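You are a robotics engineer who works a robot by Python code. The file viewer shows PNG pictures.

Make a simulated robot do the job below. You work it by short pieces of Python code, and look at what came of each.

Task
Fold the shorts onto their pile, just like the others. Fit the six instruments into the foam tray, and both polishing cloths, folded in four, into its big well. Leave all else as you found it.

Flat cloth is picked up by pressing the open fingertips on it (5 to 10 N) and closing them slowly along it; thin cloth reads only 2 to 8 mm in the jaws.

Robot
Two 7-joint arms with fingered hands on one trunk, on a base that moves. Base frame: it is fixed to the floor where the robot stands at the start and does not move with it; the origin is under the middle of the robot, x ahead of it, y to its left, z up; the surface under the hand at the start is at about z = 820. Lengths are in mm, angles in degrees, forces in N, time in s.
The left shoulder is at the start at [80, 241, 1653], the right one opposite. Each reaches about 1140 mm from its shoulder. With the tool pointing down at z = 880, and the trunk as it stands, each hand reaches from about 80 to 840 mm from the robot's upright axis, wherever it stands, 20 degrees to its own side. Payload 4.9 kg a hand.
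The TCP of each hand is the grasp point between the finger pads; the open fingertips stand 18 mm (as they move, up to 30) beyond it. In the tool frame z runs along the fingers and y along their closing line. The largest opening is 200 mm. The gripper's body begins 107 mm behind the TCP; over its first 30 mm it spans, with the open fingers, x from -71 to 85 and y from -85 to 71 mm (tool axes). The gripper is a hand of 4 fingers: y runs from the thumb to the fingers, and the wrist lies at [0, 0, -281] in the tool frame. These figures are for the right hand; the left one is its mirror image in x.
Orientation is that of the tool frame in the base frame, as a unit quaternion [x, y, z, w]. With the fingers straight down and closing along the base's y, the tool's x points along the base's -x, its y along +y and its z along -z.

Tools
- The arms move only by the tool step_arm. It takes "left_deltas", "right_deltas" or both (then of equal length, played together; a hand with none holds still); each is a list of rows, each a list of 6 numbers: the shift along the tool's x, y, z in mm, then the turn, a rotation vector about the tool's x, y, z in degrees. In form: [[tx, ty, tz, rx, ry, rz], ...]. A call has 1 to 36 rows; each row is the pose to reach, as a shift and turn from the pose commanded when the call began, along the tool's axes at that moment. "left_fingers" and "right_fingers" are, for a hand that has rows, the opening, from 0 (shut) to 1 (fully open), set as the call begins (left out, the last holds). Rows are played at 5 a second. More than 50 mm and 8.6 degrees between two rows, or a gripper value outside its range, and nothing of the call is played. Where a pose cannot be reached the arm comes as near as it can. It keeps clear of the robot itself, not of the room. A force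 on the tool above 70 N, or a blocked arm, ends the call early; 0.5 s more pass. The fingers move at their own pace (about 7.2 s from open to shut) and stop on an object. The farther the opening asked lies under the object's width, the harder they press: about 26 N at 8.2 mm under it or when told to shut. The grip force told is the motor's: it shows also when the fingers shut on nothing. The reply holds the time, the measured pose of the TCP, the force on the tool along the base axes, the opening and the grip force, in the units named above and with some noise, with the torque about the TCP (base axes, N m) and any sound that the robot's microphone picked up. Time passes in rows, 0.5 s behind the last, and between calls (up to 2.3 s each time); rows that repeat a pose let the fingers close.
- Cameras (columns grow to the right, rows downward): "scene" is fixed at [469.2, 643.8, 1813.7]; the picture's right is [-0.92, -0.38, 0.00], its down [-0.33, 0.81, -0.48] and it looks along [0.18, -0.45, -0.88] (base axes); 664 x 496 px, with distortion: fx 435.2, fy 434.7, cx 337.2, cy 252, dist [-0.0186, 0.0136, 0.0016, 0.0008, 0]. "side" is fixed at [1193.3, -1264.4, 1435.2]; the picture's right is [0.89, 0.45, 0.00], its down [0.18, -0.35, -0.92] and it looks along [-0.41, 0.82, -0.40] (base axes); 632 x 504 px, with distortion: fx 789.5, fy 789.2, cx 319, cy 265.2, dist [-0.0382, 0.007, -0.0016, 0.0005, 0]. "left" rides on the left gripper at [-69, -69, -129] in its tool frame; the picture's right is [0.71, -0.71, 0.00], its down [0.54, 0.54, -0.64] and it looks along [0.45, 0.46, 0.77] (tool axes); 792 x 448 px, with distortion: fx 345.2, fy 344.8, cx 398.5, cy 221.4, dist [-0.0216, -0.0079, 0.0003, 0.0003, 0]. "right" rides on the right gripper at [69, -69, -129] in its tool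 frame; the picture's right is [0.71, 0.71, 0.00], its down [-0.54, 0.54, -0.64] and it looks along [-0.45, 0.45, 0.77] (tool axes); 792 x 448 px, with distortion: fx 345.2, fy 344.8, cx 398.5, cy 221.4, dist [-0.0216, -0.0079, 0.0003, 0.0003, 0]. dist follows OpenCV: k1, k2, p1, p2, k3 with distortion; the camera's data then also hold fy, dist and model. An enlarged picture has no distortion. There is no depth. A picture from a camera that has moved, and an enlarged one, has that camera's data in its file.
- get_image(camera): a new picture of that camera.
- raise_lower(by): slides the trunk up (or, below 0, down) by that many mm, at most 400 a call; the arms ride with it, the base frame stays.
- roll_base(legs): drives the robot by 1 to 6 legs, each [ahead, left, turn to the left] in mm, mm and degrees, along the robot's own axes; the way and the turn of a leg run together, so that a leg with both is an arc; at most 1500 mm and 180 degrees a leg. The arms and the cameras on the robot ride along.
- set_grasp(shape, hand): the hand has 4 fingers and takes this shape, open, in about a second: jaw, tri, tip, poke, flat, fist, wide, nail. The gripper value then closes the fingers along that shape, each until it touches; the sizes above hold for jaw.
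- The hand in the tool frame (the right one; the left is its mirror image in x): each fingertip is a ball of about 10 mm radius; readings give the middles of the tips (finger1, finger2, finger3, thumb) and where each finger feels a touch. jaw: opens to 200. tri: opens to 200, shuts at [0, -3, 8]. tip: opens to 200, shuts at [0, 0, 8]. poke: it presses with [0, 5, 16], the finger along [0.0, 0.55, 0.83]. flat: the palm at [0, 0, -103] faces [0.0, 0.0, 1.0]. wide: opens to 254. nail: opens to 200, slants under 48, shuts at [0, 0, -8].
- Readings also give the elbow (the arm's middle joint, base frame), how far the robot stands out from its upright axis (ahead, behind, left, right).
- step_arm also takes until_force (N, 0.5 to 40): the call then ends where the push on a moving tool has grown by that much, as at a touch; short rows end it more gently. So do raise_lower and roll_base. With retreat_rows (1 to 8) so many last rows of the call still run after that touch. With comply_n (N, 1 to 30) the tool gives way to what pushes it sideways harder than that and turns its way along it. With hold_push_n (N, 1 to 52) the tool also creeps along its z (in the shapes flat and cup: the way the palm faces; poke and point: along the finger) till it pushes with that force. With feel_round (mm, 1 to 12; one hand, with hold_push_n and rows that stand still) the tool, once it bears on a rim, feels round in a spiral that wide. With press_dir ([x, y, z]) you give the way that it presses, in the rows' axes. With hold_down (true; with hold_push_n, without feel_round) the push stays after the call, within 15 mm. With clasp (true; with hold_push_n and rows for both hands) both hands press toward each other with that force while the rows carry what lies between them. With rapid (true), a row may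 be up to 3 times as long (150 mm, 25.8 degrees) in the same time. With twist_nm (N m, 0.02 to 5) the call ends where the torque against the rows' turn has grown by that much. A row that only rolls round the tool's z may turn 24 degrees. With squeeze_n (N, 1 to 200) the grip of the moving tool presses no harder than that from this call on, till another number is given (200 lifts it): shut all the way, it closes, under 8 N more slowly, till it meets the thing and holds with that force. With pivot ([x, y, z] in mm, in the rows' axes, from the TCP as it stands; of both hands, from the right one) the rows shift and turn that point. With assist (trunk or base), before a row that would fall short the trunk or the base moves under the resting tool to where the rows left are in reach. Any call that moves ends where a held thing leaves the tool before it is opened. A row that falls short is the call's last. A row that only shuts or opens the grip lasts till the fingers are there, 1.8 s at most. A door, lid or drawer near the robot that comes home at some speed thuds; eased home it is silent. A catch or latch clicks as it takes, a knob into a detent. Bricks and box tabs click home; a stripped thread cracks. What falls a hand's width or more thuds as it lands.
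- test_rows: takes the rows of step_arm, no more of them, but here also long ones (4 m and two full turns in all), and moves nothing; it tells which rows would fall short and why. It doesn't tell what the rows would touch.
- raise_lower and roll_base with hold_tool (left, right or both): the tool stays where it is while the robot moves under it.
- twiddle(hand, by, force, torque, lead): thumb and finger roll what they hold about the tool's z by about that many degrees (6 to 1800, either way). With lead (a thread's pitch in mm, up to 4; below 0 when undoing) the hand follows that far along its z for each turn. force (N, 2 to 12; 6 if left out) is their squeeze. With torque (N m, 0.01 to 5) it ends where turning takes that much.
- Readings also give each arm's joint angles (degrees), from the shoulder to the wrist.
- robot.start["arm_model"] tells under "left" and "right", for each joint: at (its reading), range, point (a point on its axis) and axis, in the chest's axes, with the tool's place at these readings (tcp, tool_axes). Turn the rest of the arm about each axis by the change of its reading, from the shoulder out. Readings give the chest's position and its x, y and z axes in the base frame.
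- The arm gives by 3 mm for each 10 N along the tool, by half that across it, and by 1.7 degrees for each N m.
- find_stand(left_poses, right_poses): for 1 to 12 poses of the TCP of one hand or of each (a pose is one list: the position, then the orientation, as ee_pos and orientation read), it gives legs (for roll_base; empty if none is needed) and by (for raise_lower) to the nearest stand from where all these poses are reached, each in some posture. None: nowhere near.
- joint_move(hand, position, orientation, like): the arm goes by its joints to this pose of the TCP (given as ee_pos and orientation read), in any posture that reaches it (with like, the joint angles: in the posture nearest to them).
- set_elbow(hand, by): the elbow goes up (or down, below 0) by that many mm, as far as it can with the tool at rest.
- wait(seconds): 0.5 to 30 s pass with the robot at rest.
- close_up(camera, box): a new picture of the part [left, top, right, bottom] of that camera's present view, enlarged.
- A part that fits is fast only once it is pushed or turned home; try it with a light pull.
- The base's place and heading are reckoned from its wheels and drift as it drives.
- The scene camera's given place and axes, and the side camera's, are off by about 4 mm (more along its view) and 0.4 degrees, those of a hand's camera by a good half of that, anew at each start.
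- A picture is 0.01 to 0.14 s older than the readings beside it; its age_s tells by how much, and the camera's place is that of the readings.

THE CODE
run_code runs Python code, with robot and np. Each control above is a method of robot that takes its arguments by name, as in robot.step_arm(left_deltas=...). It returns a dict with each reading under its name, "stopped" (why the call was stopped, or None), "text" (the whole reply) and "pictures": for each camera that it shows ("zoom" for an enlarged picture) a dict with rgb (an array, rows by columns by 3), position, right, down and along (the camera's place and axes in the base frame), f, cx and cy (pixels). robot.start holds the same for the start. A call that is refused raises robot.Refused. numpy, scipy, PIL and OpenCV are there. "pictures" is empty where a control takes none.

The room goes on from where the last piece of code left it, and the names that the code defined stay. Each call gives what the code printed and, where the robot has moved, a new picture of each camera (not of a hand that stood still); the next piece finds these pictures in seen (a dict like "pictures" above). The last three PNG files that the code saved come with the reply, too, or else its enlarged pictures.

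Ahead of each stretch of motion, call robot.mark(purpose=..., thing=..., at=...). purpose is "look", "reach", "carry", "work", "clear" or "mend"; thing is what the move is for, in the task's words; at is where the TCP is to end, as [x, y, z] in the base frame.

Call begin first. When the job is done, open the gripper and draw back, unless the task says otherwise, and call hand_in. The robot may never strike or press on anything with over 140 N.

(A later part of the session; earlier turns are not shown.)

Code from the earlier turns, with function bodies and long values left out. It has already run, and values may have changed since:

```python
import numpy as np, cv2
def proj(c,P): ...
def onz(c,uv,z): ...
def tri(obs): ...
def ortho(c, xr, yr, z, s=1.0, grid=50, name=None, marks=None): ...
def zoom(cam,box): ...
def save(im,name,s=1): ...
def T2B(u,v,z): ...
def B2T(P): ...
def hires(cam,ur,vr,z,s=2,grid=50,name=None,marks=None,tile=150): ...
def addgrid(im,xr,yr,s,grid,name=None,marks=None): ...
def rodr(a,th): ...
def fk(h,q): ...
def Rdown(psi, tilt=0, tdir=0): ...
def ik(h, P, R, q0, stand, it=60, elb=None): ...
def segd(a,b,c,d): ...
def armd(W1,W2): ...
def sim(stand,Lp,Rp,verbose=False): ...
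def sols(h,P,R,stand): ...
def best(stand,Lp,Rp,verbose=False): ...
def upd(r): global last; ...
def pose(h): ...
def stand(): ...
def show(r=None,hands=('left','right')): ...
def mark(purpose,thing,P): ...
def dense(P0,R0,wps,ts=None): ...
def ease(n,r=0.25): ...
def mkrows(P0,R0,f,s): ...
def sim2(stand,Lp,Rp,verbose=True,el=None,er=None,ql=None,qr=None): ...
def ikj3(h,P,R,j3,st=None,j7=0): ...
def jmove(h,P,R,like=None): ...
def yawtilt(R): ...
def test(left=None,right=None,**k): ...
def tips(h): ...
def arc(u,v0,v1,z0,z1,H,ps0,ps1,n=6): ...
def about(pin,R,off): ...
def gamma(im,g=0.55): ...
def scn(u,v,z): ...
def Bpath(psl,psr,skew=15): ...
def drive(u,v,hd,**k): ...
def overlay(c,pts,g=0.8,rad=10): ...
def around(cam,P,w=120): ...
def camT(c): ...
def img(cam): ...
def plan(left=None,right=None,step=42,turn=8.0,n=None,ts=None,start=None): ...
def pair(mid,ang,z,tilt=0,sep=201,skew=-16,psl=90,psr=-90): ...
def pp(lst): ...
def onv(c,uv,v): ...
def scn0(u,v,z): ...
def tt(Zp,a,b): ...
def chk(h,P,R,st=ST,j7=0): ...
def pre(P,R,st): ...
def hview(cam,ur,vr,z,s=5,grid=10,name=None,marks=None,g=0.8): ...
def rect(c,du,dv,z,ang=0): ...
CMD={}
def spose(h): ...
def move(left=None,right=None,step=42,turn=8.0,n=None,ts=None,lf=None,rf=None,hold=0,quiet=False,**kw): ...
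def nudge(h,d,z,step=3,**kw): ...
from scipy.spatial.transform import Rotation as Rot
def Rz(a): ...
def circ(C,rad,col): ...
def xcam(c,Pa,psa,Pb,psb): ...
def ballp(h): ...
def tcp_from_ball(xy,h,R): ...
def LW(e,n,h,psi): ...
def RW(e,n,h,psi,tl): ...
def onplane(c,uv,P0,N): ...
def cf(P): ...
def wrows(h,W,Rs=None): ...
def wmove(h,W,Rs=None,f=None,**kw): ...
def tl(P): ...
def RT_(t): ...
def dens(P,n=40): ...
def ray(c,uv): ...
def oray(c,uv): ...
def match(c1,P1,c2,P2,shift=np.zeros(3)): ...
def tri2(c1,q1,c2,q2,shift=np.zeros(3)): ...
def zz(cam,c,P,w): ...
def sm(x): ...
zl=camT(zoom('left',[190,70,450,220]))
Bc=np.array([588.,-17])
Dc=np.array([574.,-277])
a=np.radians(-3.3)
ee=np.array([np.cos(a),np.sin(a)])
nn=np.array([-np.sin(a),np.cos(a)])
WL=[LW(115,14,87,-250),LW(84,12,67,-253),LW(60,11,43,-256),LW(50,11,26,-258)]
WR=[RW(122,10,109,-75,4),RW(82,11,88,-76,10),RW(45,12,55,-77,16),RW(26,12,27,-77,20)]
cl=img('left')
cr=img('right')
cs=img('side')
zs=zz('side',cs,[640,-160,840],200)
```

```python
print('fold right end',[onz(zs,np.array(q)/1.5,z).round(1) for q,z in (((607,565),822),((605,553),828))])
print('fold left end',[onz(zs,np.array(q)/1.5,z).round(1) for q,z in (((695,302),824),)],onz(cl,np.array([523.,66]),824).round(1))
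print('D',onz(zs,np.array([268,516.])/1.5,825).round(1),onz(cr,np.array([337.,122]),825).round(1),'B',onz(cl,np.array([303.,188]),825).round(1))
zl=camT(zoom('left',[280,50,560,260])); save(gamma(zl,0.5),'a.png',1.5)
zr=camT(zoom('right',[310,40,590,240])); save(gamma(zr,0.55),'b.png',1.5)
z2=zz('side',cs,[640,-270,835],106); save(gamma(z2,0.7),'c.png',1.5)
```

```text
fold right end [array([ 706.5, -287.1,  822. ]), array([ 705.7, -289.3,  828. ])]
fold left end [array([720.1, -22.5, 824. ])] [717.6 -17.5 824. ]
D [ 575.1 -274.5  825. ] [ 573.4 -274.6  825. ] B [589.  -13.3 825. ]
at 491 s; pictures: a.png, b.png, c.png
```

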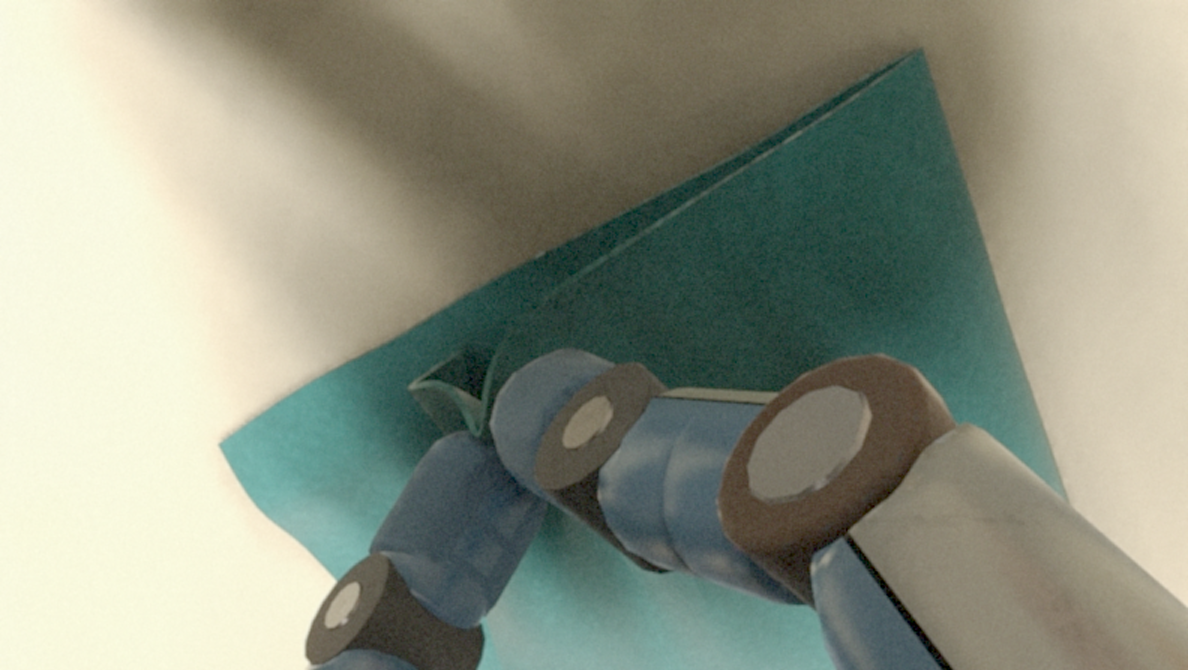

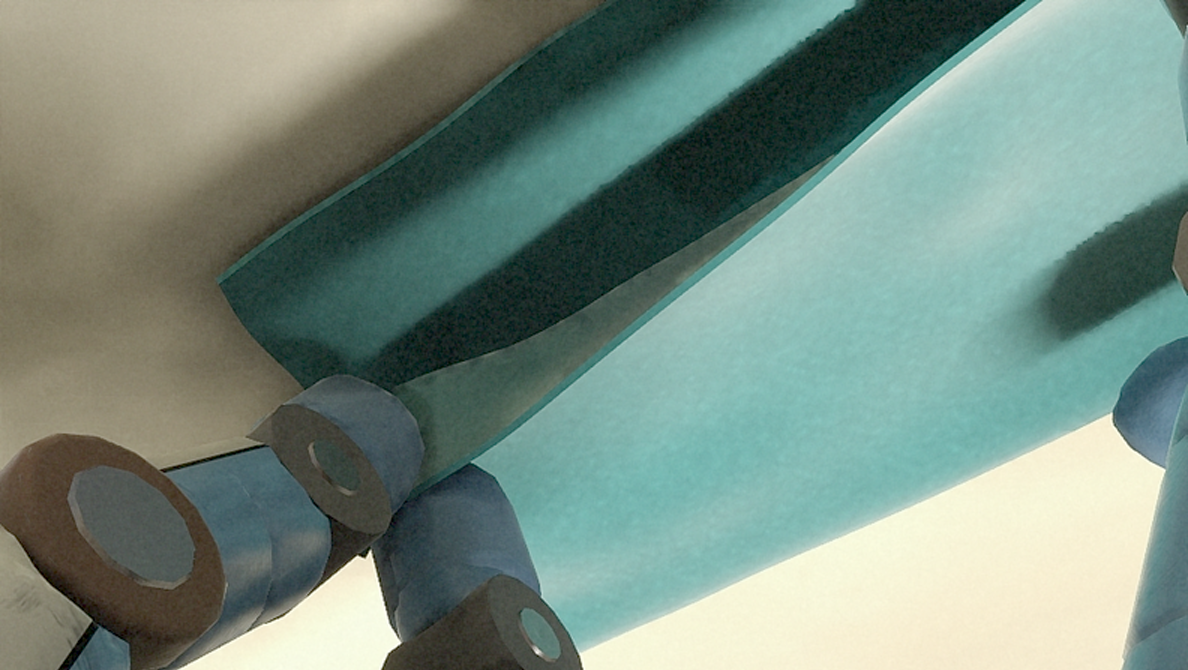

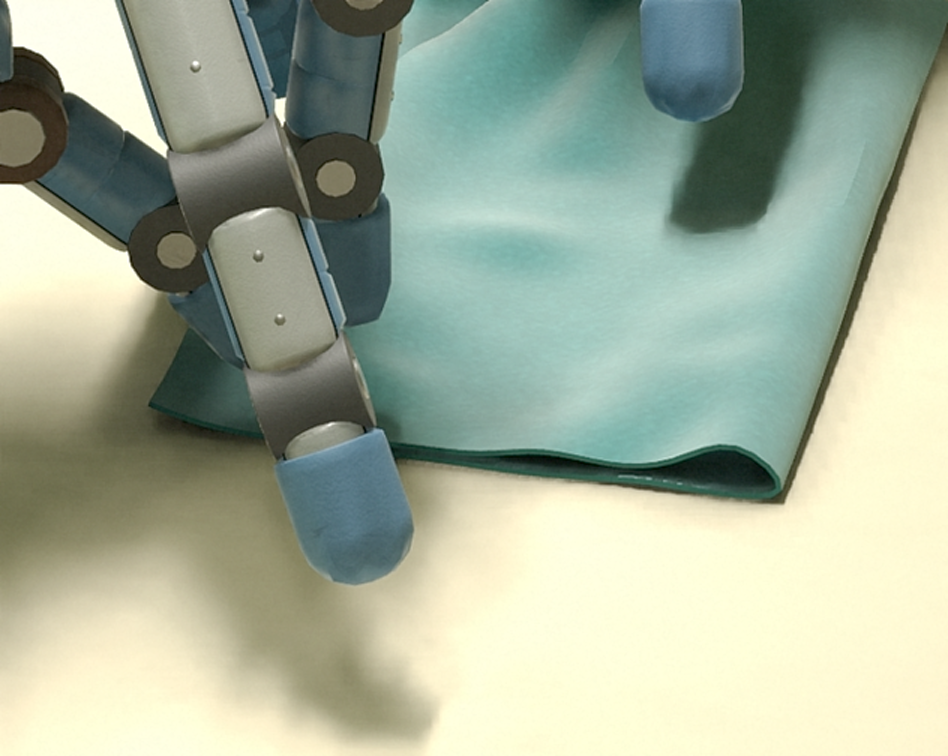

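```python
z2=zz('side',cs,[635,-50,840],80); save(gamma(z2,0.55),'a.png',1.5)
zl=camT(zoom('left',[335,140,435,200])); save(gamma(zl,0.4),'b.png',1.5)
zr=camT(zoom('right',[560,0,792,130])); save(gamma(zr,0.5),'c.png',1.5)
```

```text
at 491 s; pictures: a.png, b.png, c.png
```

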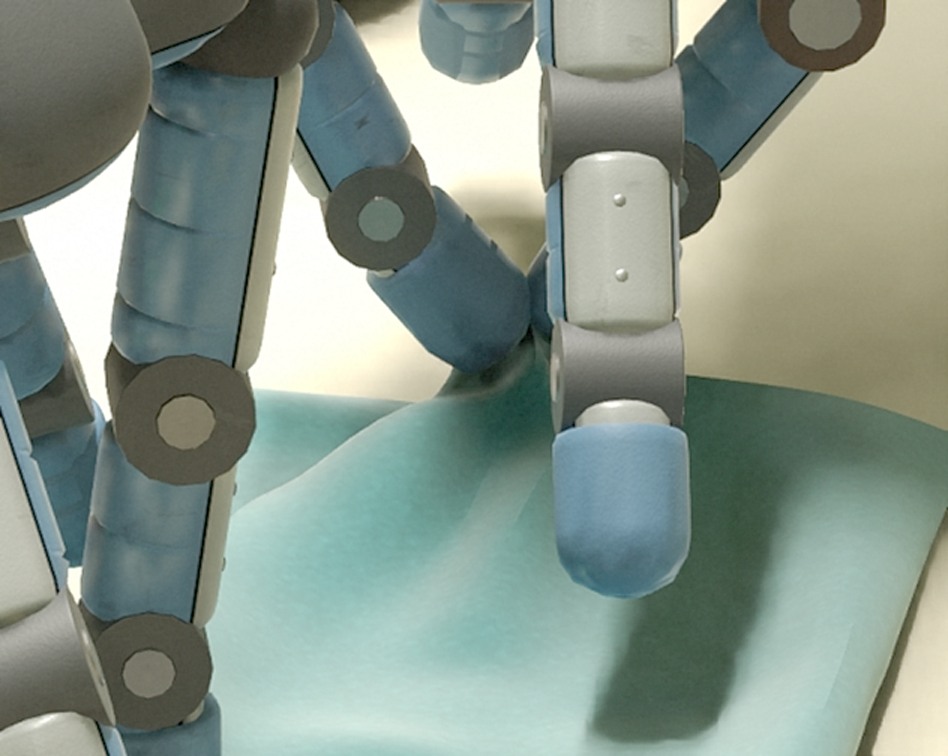

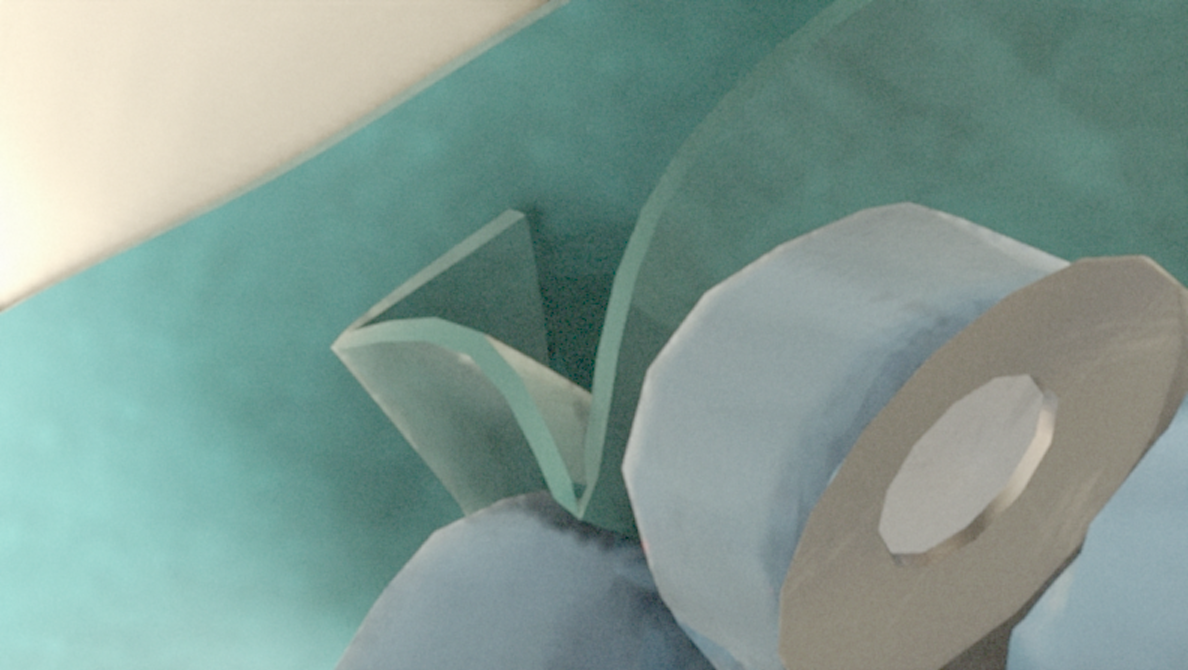

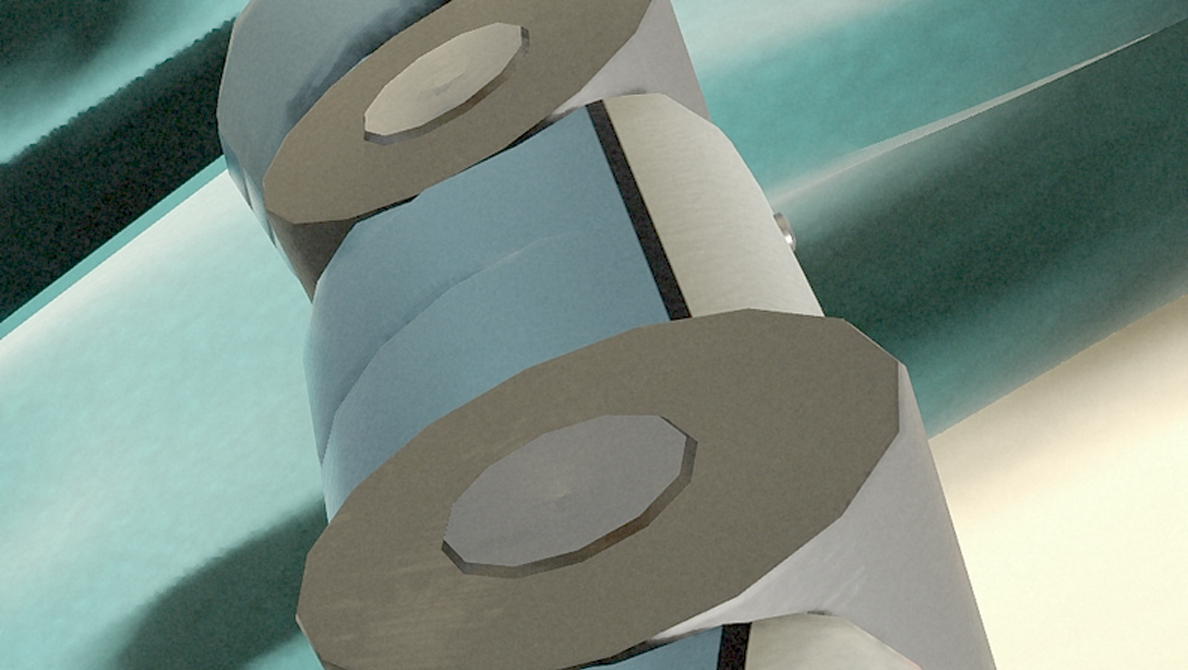

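```python
print(ballp('left'), zl['position'])
for q in [(580,515),(520,400),(435,325),(335,347),(520,212),(620,290),(690,140),(850,10)]:
    print(q,[onv(zl,np.array(q)/1.5,v).round(0) for v in (-16,-20,-24,-28)], onz(zl,np.array(q)/1.5,825).round(0))
print([onv(z2,np.array(q)/1.5,-26).round(0) for q in [(455,375),(440,398),(530,340)]])
print('front edge',[onz(z2,np.array(q)/1.5,z).round(0) for q in [(400,408),(300,475),(235,510)] for z in (826,835)])
```

```text
[643.06752968 -30.96675615 850.00001599] [695.45069284  51.1908569  987.1       ]
(580, 515) [array([644., -16., 864.]), array([641., -20., 856.]), array([638., -24., 849.]), array([635., -28., 842.])] [628. -37. 825.]
(520, 400) [array([641., -16., 853.]), array([638., -20., 845.]), array([634., -24., 837.]), array([631., -28., 829.])] [630. -30. 825.]
(435, 325) [array([636., -16., 842.]), array([632., -20., 834.]), array([629., -24., 825.]), array([625., -28., 816.])] [629. -24. 825.]
(335, 347) [array([630., -16., 839.]), array([626., -20., 830.]), array([622., -24., 821.]), array([618., -28., 812.])] [624. -22. 825.]
(520, 212) [array([640., -16., 836.]), array([637., -20., 827.]), array([633., -24., 818.]), array([630., -28., 809.])] [636. -21. 825.]
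(620, 290) [array([646., -16., 848.]), array([643., -20., 840.]), array([640., -24., 832.]), array([637., -28., 823.])] [638. -27. 825.]
(690, 140) [array([649., -16., 839.]), array([646., -20., 830.]), array([644., -24., 821.]), array([641., -28., 812.])] [645. -22. 825.]
(850, 10) [array([657., -16., 835.]), array([655., -20., 826.]), array([653., -24., 817.]), array([651., -28., 808.])] [655. -21. 825.]
[array([630., -26., 832.]), array([627., -26., 827.]), array([643., -26., 839.])]
front edge [array([621., -29., 826.]), array([623., -52., 835.]), array([608., -64., 826.]), array([610., -85., 835.]), array([599., -81., 826.]), array([ 602., -103.,  835.])]
at 491 s; pictures: none, as the robot has not moved
```

```python
print(tips('left').round(1)); print(tips('right').round(1))
WL=[LW(68,11,34,-261),LW(76,11,27,-264),LW(80,11,17,-266)]
WR=[RW(29,12,28,-77,20),RW(26,12,25,-77,20),RW(24,12,22,-77,20)]
mark('work','teal polishing cloth',WL[-1][0])
r=move(left=WL,right=WR,step=6,hold=1)
zl=camT(zoom('left',[280,50,560,260])); save(gamma(zl,0.45),'a.png',1.5)
cs=img('side'); z2=zz('side',cs,[645,-80,840],110); save(gamma(z2,0.6),'b.png',1.5)
```

```text
[[ 617.6   90.6  854.4]
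 [ 632.3  -34.4  848.9]
 [ 670.4 -157.5  857.8]
 [ 649.   -29.5  850.9]]
[[ 579.  -155.6  855.4]
 [ 608.  -264.9  852.3]
 [ 632.6 -384.7  856.1]
 [ 595.9 -269.2  845.8]]
stopped: None | t 492.7
left [665.8 -32.6 845.9] (94.2, 0.2) w 0.0 g 16.1 F [-2.4 -0.9  0.9] q [  39   72 -132   99   61  -55  -95] elb [ 573.  283. 1383.]
right [ 595.6 -268.   851.9] (-77.0, 19.7) w 0.0 g 18.3 F [ 1.  -0.2  1.5] q [  53   50 -130  112   18  -69   68] elb [ 377. -667. 1240.]
stand [ 112.5 -160.2   -4.3 1545.1]
  > left joints allow a turn about the tool's z of: [90.0, -330.0]
  > right joints allow a turn about the tool's z of: [150.0, -280.0]
at 493 s; pictures: scene, right, left, side, a.png, b.png
```

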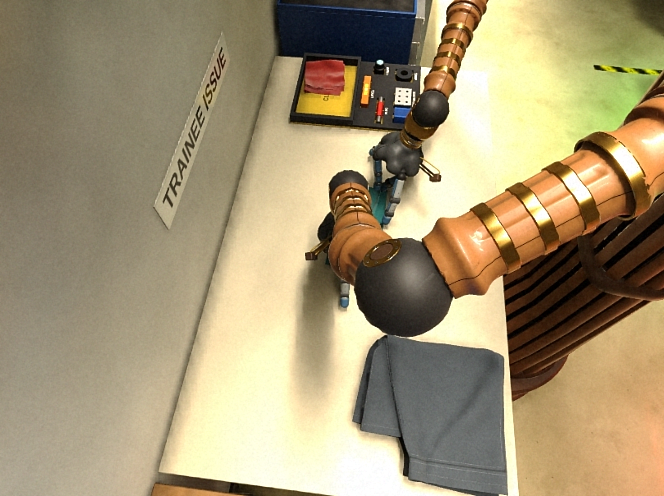

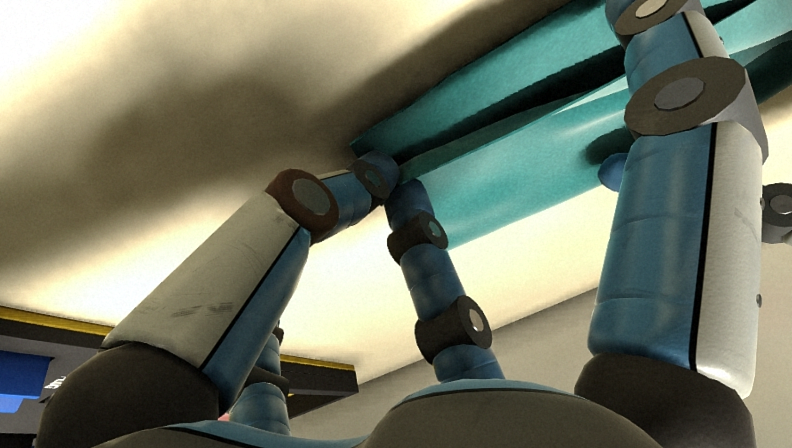

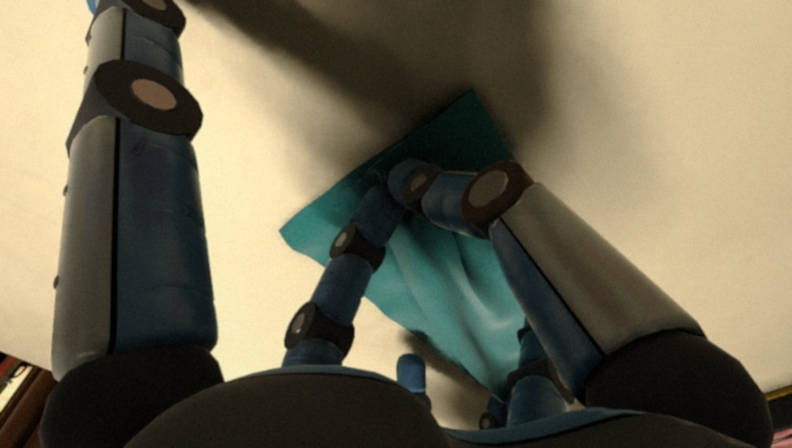

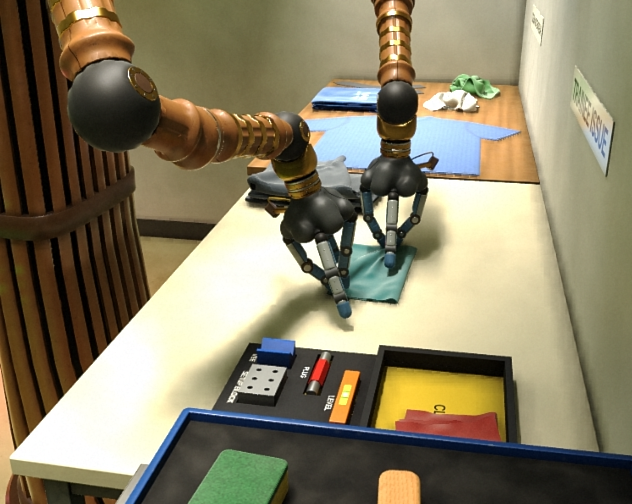

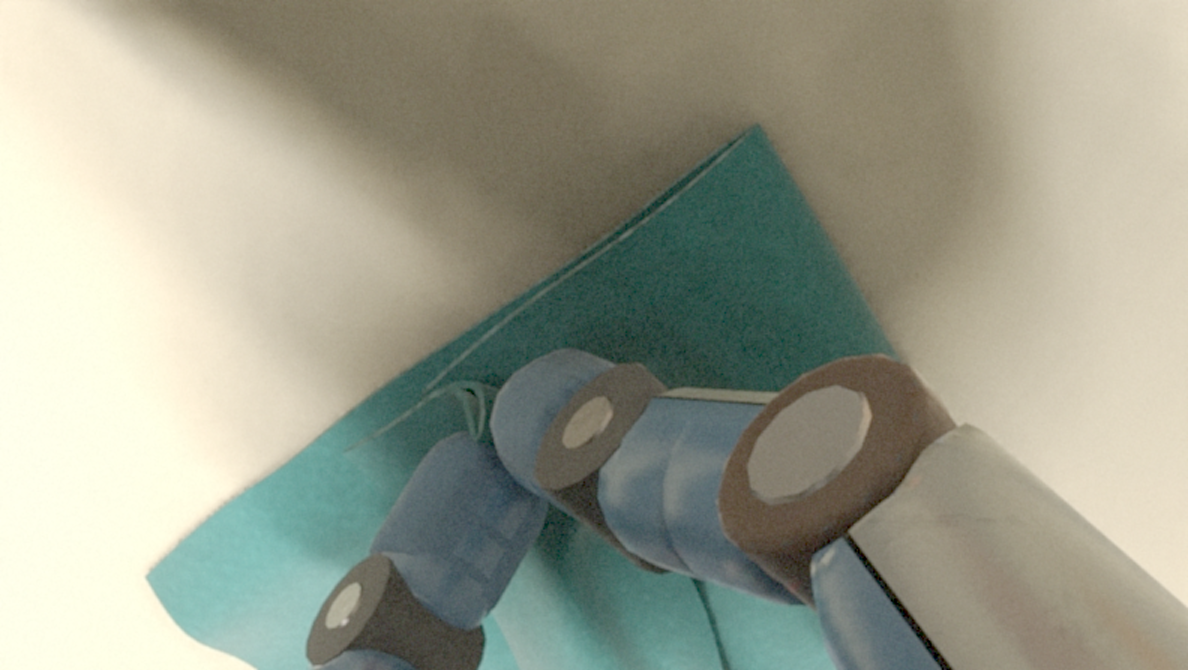

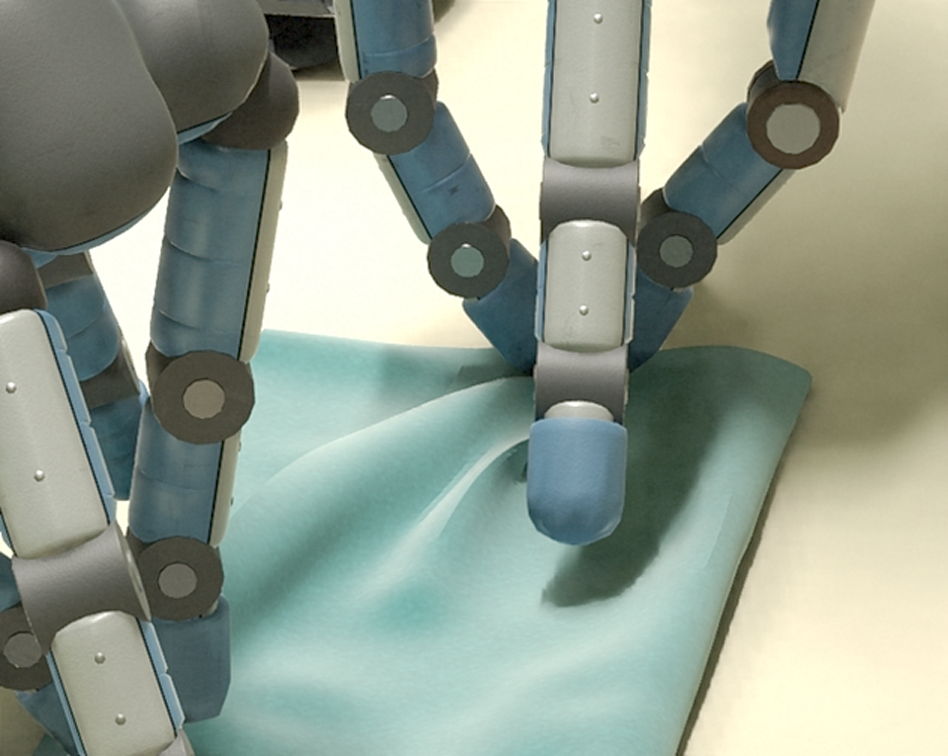

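```python
WL=[LW(52,9,16,-268)]
mark('work','teal polishing cloth',WL[-1][0])
r=move(left=WL,step=5,hold=1)
cl=img('left'); zl=camT(zoom('left',[280,50,560,260])); save(gamma(zl,0.45),'a.png',1.5)
cs=img('side'); z2=zz('side',cs,[640,-100,840],130); save(gamma(z2,0.6),'b.png',1.5)
hview('left',(560,740),(-200,10),825,s=5,grid=20,name='c.png',g=0.5);
```

```text
stopped: None | t 494.7
left [638.2 -28.6 845.4] (91.8, 0.1) w 0.0 g 16.4 F [-0.7 -0.9 -1.7] q [  40   72 -133  103   58  -55  -94] elb [ 568.  293. 1383.]
stand [ 112.5 -160.2   -4.3 1545. ]
  > left joints allow a turn about the tool's z of: [90.0, -330.0]
at 495 s; pictures: scene, left, side, a.png, b.png, c.png
```

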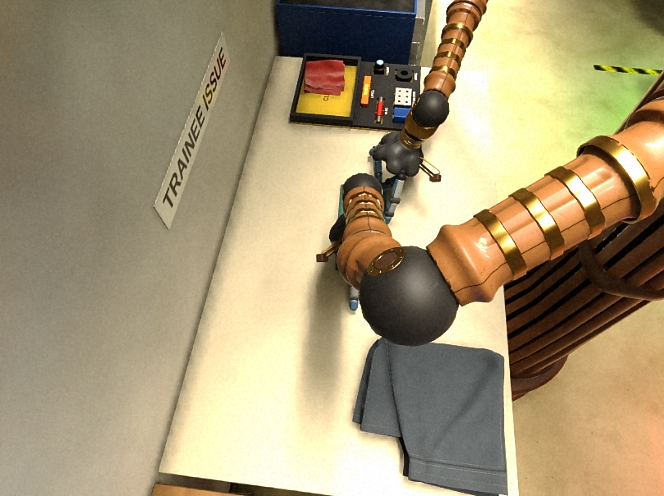

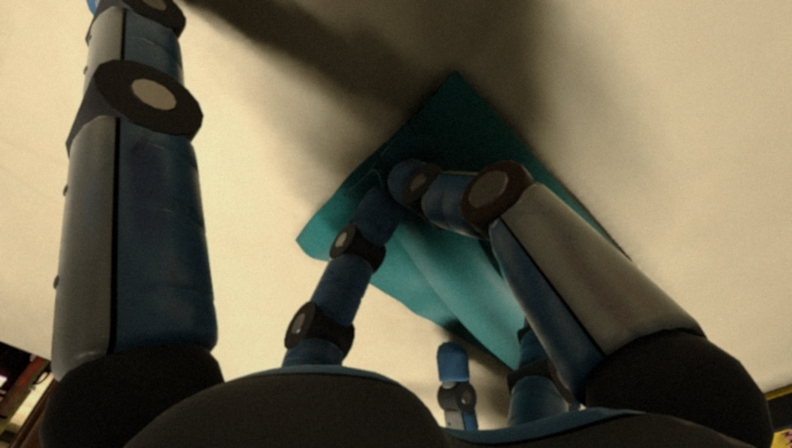

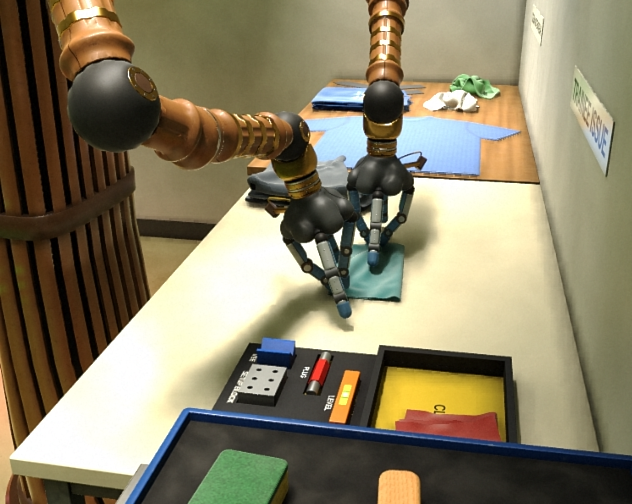

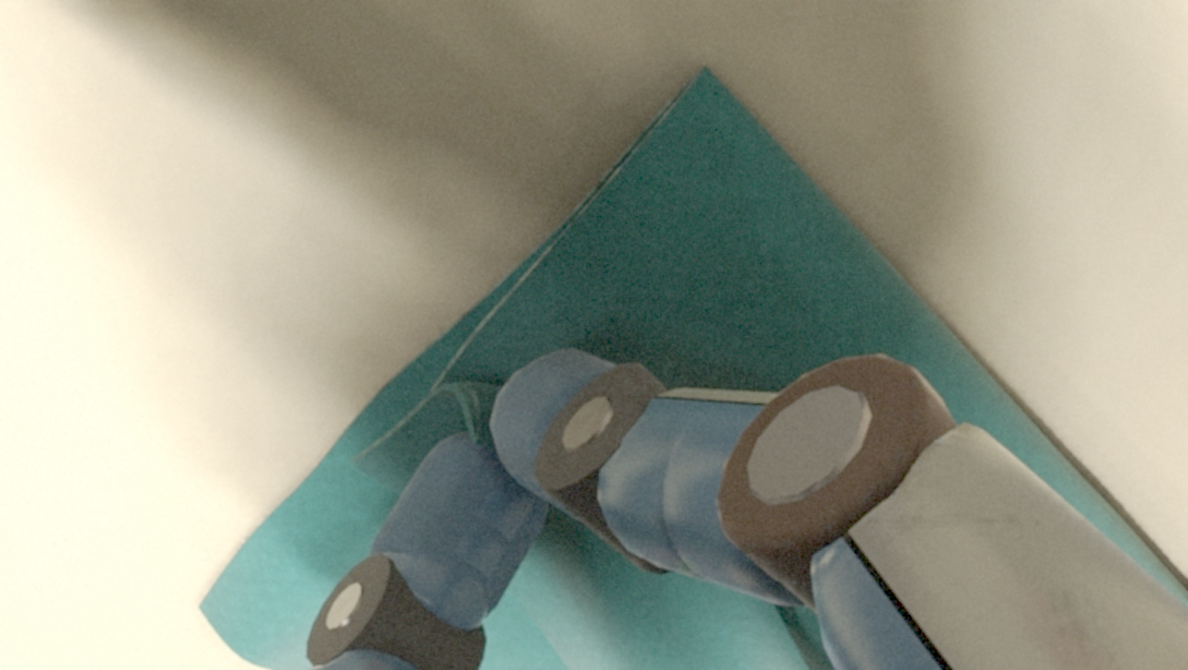

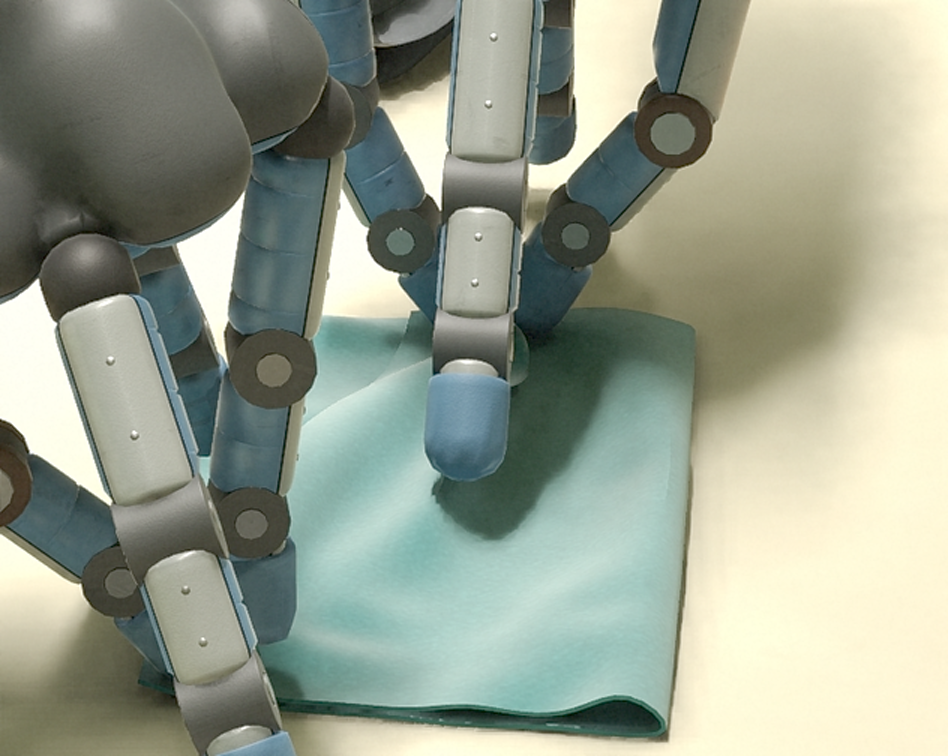

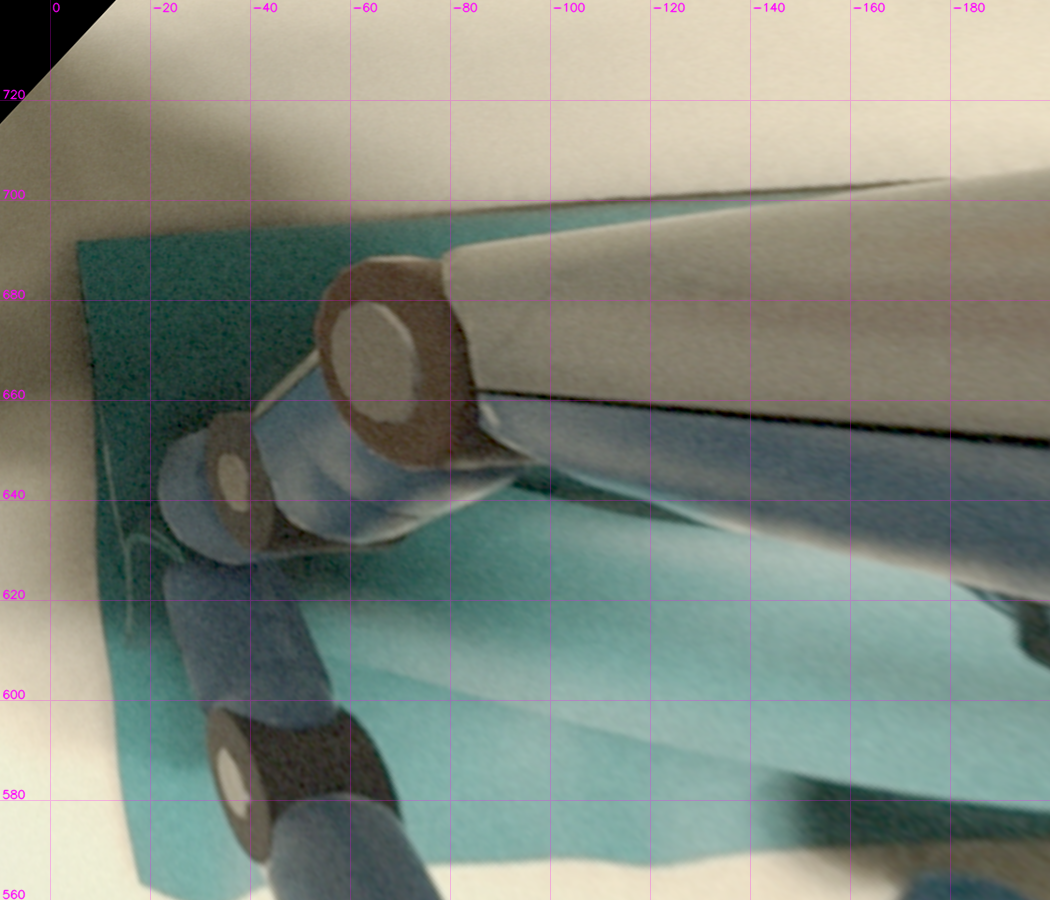

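```python
PLn,RLn=pose('left')
WR=[RW(17,12,25,-77,20),RW(5,12,31,-77,20),RW(-8,12,46,-77,18),RW(-8,0,90,-80,10)]
WL=[(PLn+[1,0,3],Rdown(-268)),(PLn+[2,0,5],Rdown(-268)),(PLn+[3,0,5],Rdown(-267)),(PLn+[3,0,5.01],Rdown(-266))]
mark('clear','teal polishing cloth',WR[-1][0])
def rows_for(h,W,counts):
    P0,R0=spose(h); out=[]; Pp,Rp=P0,R0
    for (P,R),n in zip(W,counts):
        rv=(Rot.from_matrix(R)*Rot.from_matrix(Rp).inv()).as_rotvec()
        for k in range(1,n+1):
            p=Pp+(np.array(P)-Pp)*k/n; Rk=Rot.from_rotvec(rv*k/n).as_matrix()@Rp
            out.append(np.r_[(p-P0)@R0,np.degrees(Rot.from_matrix(R0.T@Rk).as_rotvec())].round(3).tolist())
        Pp,Rp=np.array(P,float),R
    return out,(Pp,Rp)
def go(left=None,right=None,counts=None,lf=None,rf=None,**kw):
    a={}; ends={}
    for h,W in (('left',left),('right',right)):
        if W is not None: a[h+'_deltas'],ends[h]=rows_for(h,W,counts)
    if lf is not None: a['left_fingers']=lf
    if rf is not None: a['right_fingers']=rf
    r=upd(robot.step_arm(**a,**kw))
    for h in ends:
        if r['stopped']: CMD.pop(h,None)
        elif 'hold_push_n' in kw: CMD[h]=(pose(h)[0],ends[h][1])
        else: CMD[h]=ends[h]
    show(r,tuple(ends)); return r
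r=go(left=WL,right=WR,counts=[3,3,2,3],lf=0.17,rf=0.2)
cl=img('left'); zl=camT(zoom('left',[280,50,560,260])); save(gamma(zl,0.45),'a.png',1.5)
cs=img('side'); z2=zz('side',cs,[630,-130,840],140); save(gamma(z2,0.6),'b.png',1.5)
hview('left',(540,740),(-300,10),825,s=3.5,grid=20,name='c.png',g=0.5); print(tips('left').round(1))
```

```text
stopped: None | t 497.3
left [640.2 -28.4 849.7] (94.0, 0.0) w 34.6 g 0.0 F [-2.3 -0.4 -0.4] q [  41   72 -133  103   58  -56  -92] elb [ 566.  295. 1383.]
right [ 564.8 -277.6  920.8] (-79.7, 10.1) w 39.9 g 0.1 F [ 1.   0.  -1.2] q [  53   54 -123  121   33  -82   68] elb [ 392. -679. 1260.]
stand [ 112.5 -160.2   -4.3 1544.2]
  > left joints allow a turn about the tool's z of: [90.0, -330.0]
  > right joints allow a turn about the tool's z of: [150.0, -280.0]
[[ 629.9  116.   861.6]
 [ 612.6  -30.2  841.5]
 [ 650.8 -172.1  861. ]
 [ 668.3  -26.9  841.8]]
at 497 s; pictures: scene, right, left, side, a.png, b.png, c.png
```

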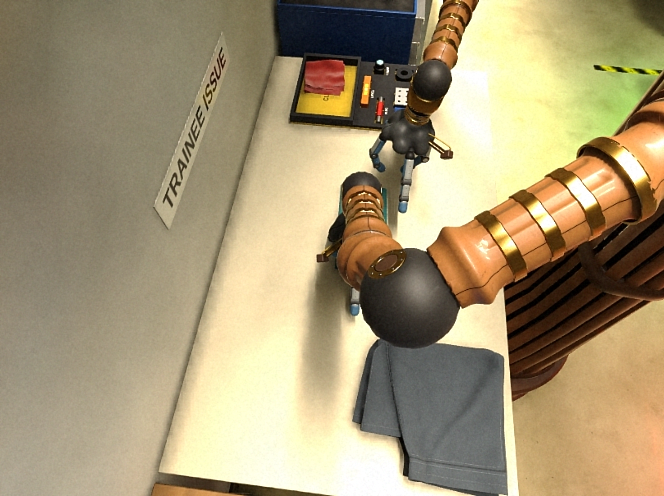

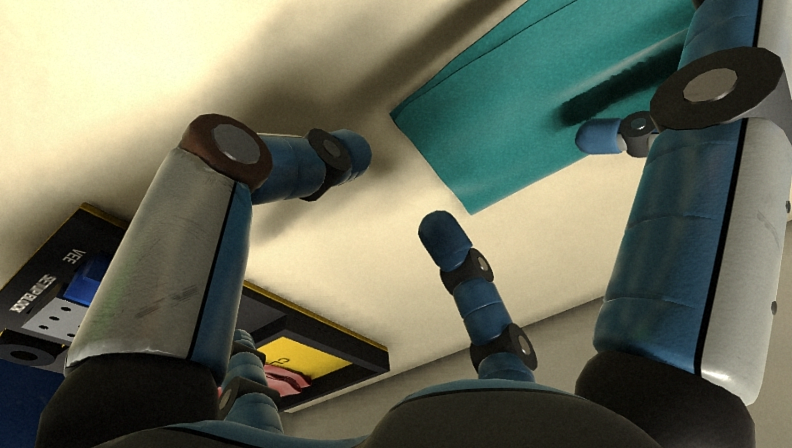

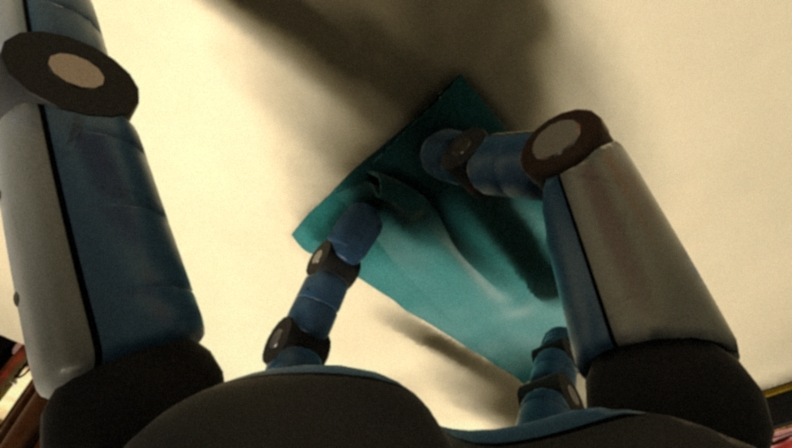

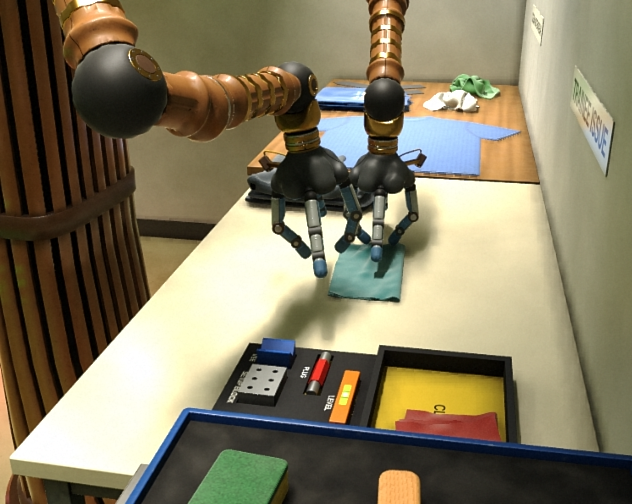

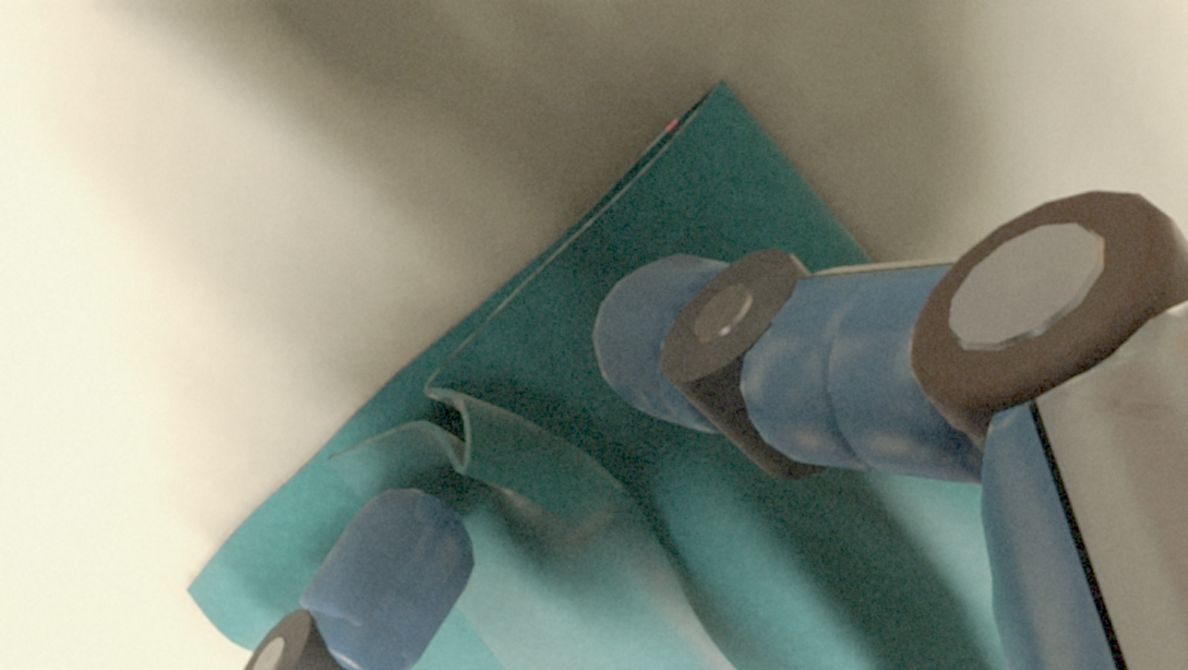

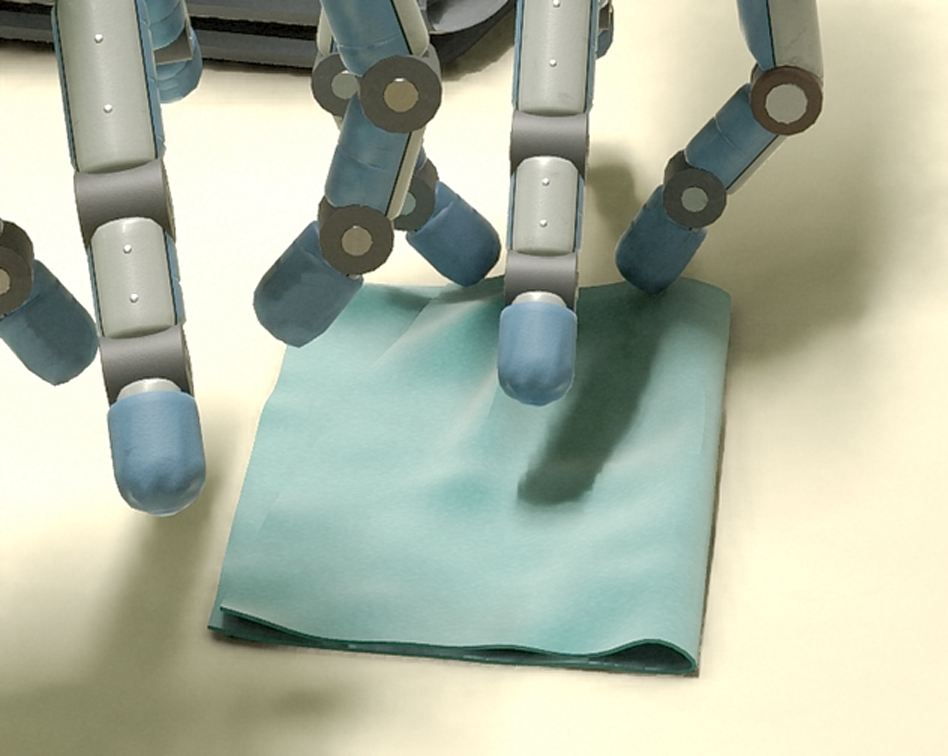

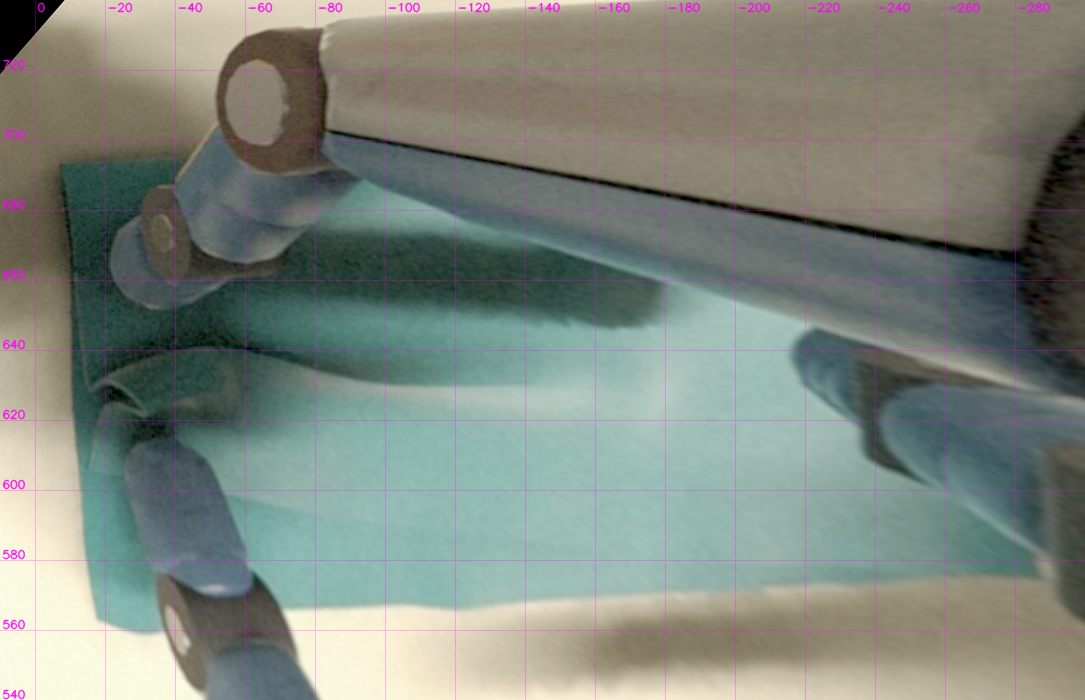

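```python
PLn,RLn=pose('left'); RL=Rdown(-266)
mark('work','teal polishing cloth',[621,-29,842])
r=go(left=[([642,-28,843.5],RL)],counts=[2])
r=go(left=[([642,-28,843.5],RL)],counts=[4],hold_push_n=4)
P=pose('left')[0]; CMD['left']=(P,RL)
r=go(left=[(P+[-21,-1.2,0],RL),(P+[-21,-1.2,0],RL)],counts=[8,1],lf=0.385,hold_push_n=4)
cl=img('left'); zl=camT(zoom('left',[240,30,560,290])); save(gamma(zl,0.45),'a.png',1.5)
hview('left',(540,740),(-300,10),825,s=3.5,grid=20,name='c.png',g=0.5); print(tips('left').round(1))
```

```text
stopped: None | t 498.0
left [640.9 -27.5 843.6] (93.8, 0.0) w 34.6 g 0.0 F [-0.4 -1.4 -1.3] q [  40   72 -133  102   58  -55  -92] elb [ 566.  293. 1380.]
stand [ 112.5 -160.2   -4.3 1544.2]
  > left joints allow a turn about the tool's z of: [90.0, -330.0]
stopped: None | t 499.0
left [641.1 -27.9 840.7] (94.0, 0.2) w 35.0 g 0.1 F [-1.3 -0.1  5.9] q [  40   72 -133  102   57  -55  -92] elb [ 566.  292. 1377.]
stand [ 112.5 -160.2   -4.3 1544.3]
  > left joints allow a turn about the tool's z of: [90.0, -330.0]
stopped: None | t 501.3
left [619.3 -29.4 840.1] (94.0, 0.2) w 77.1 g 0.1 F [-3.4 -2.1  9.2] q [  41   71 -134  104   54  -56  -90] elb [ 560.  297. 1373.]
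stand [ 112.5 -160.2   -4.3 1544.3]
  > left joints allow a turn about the tool's z of: [90.0, -320.0]
[[ 608.9  115.9  852.9]
 [ 573.6  -32.4  833. ]
 [ 629.9 -173.1  851.5]
 [ 667.2  -26.3  832. ]]
at 501 s; pictures: scene, left, side, a.png, c.png
```

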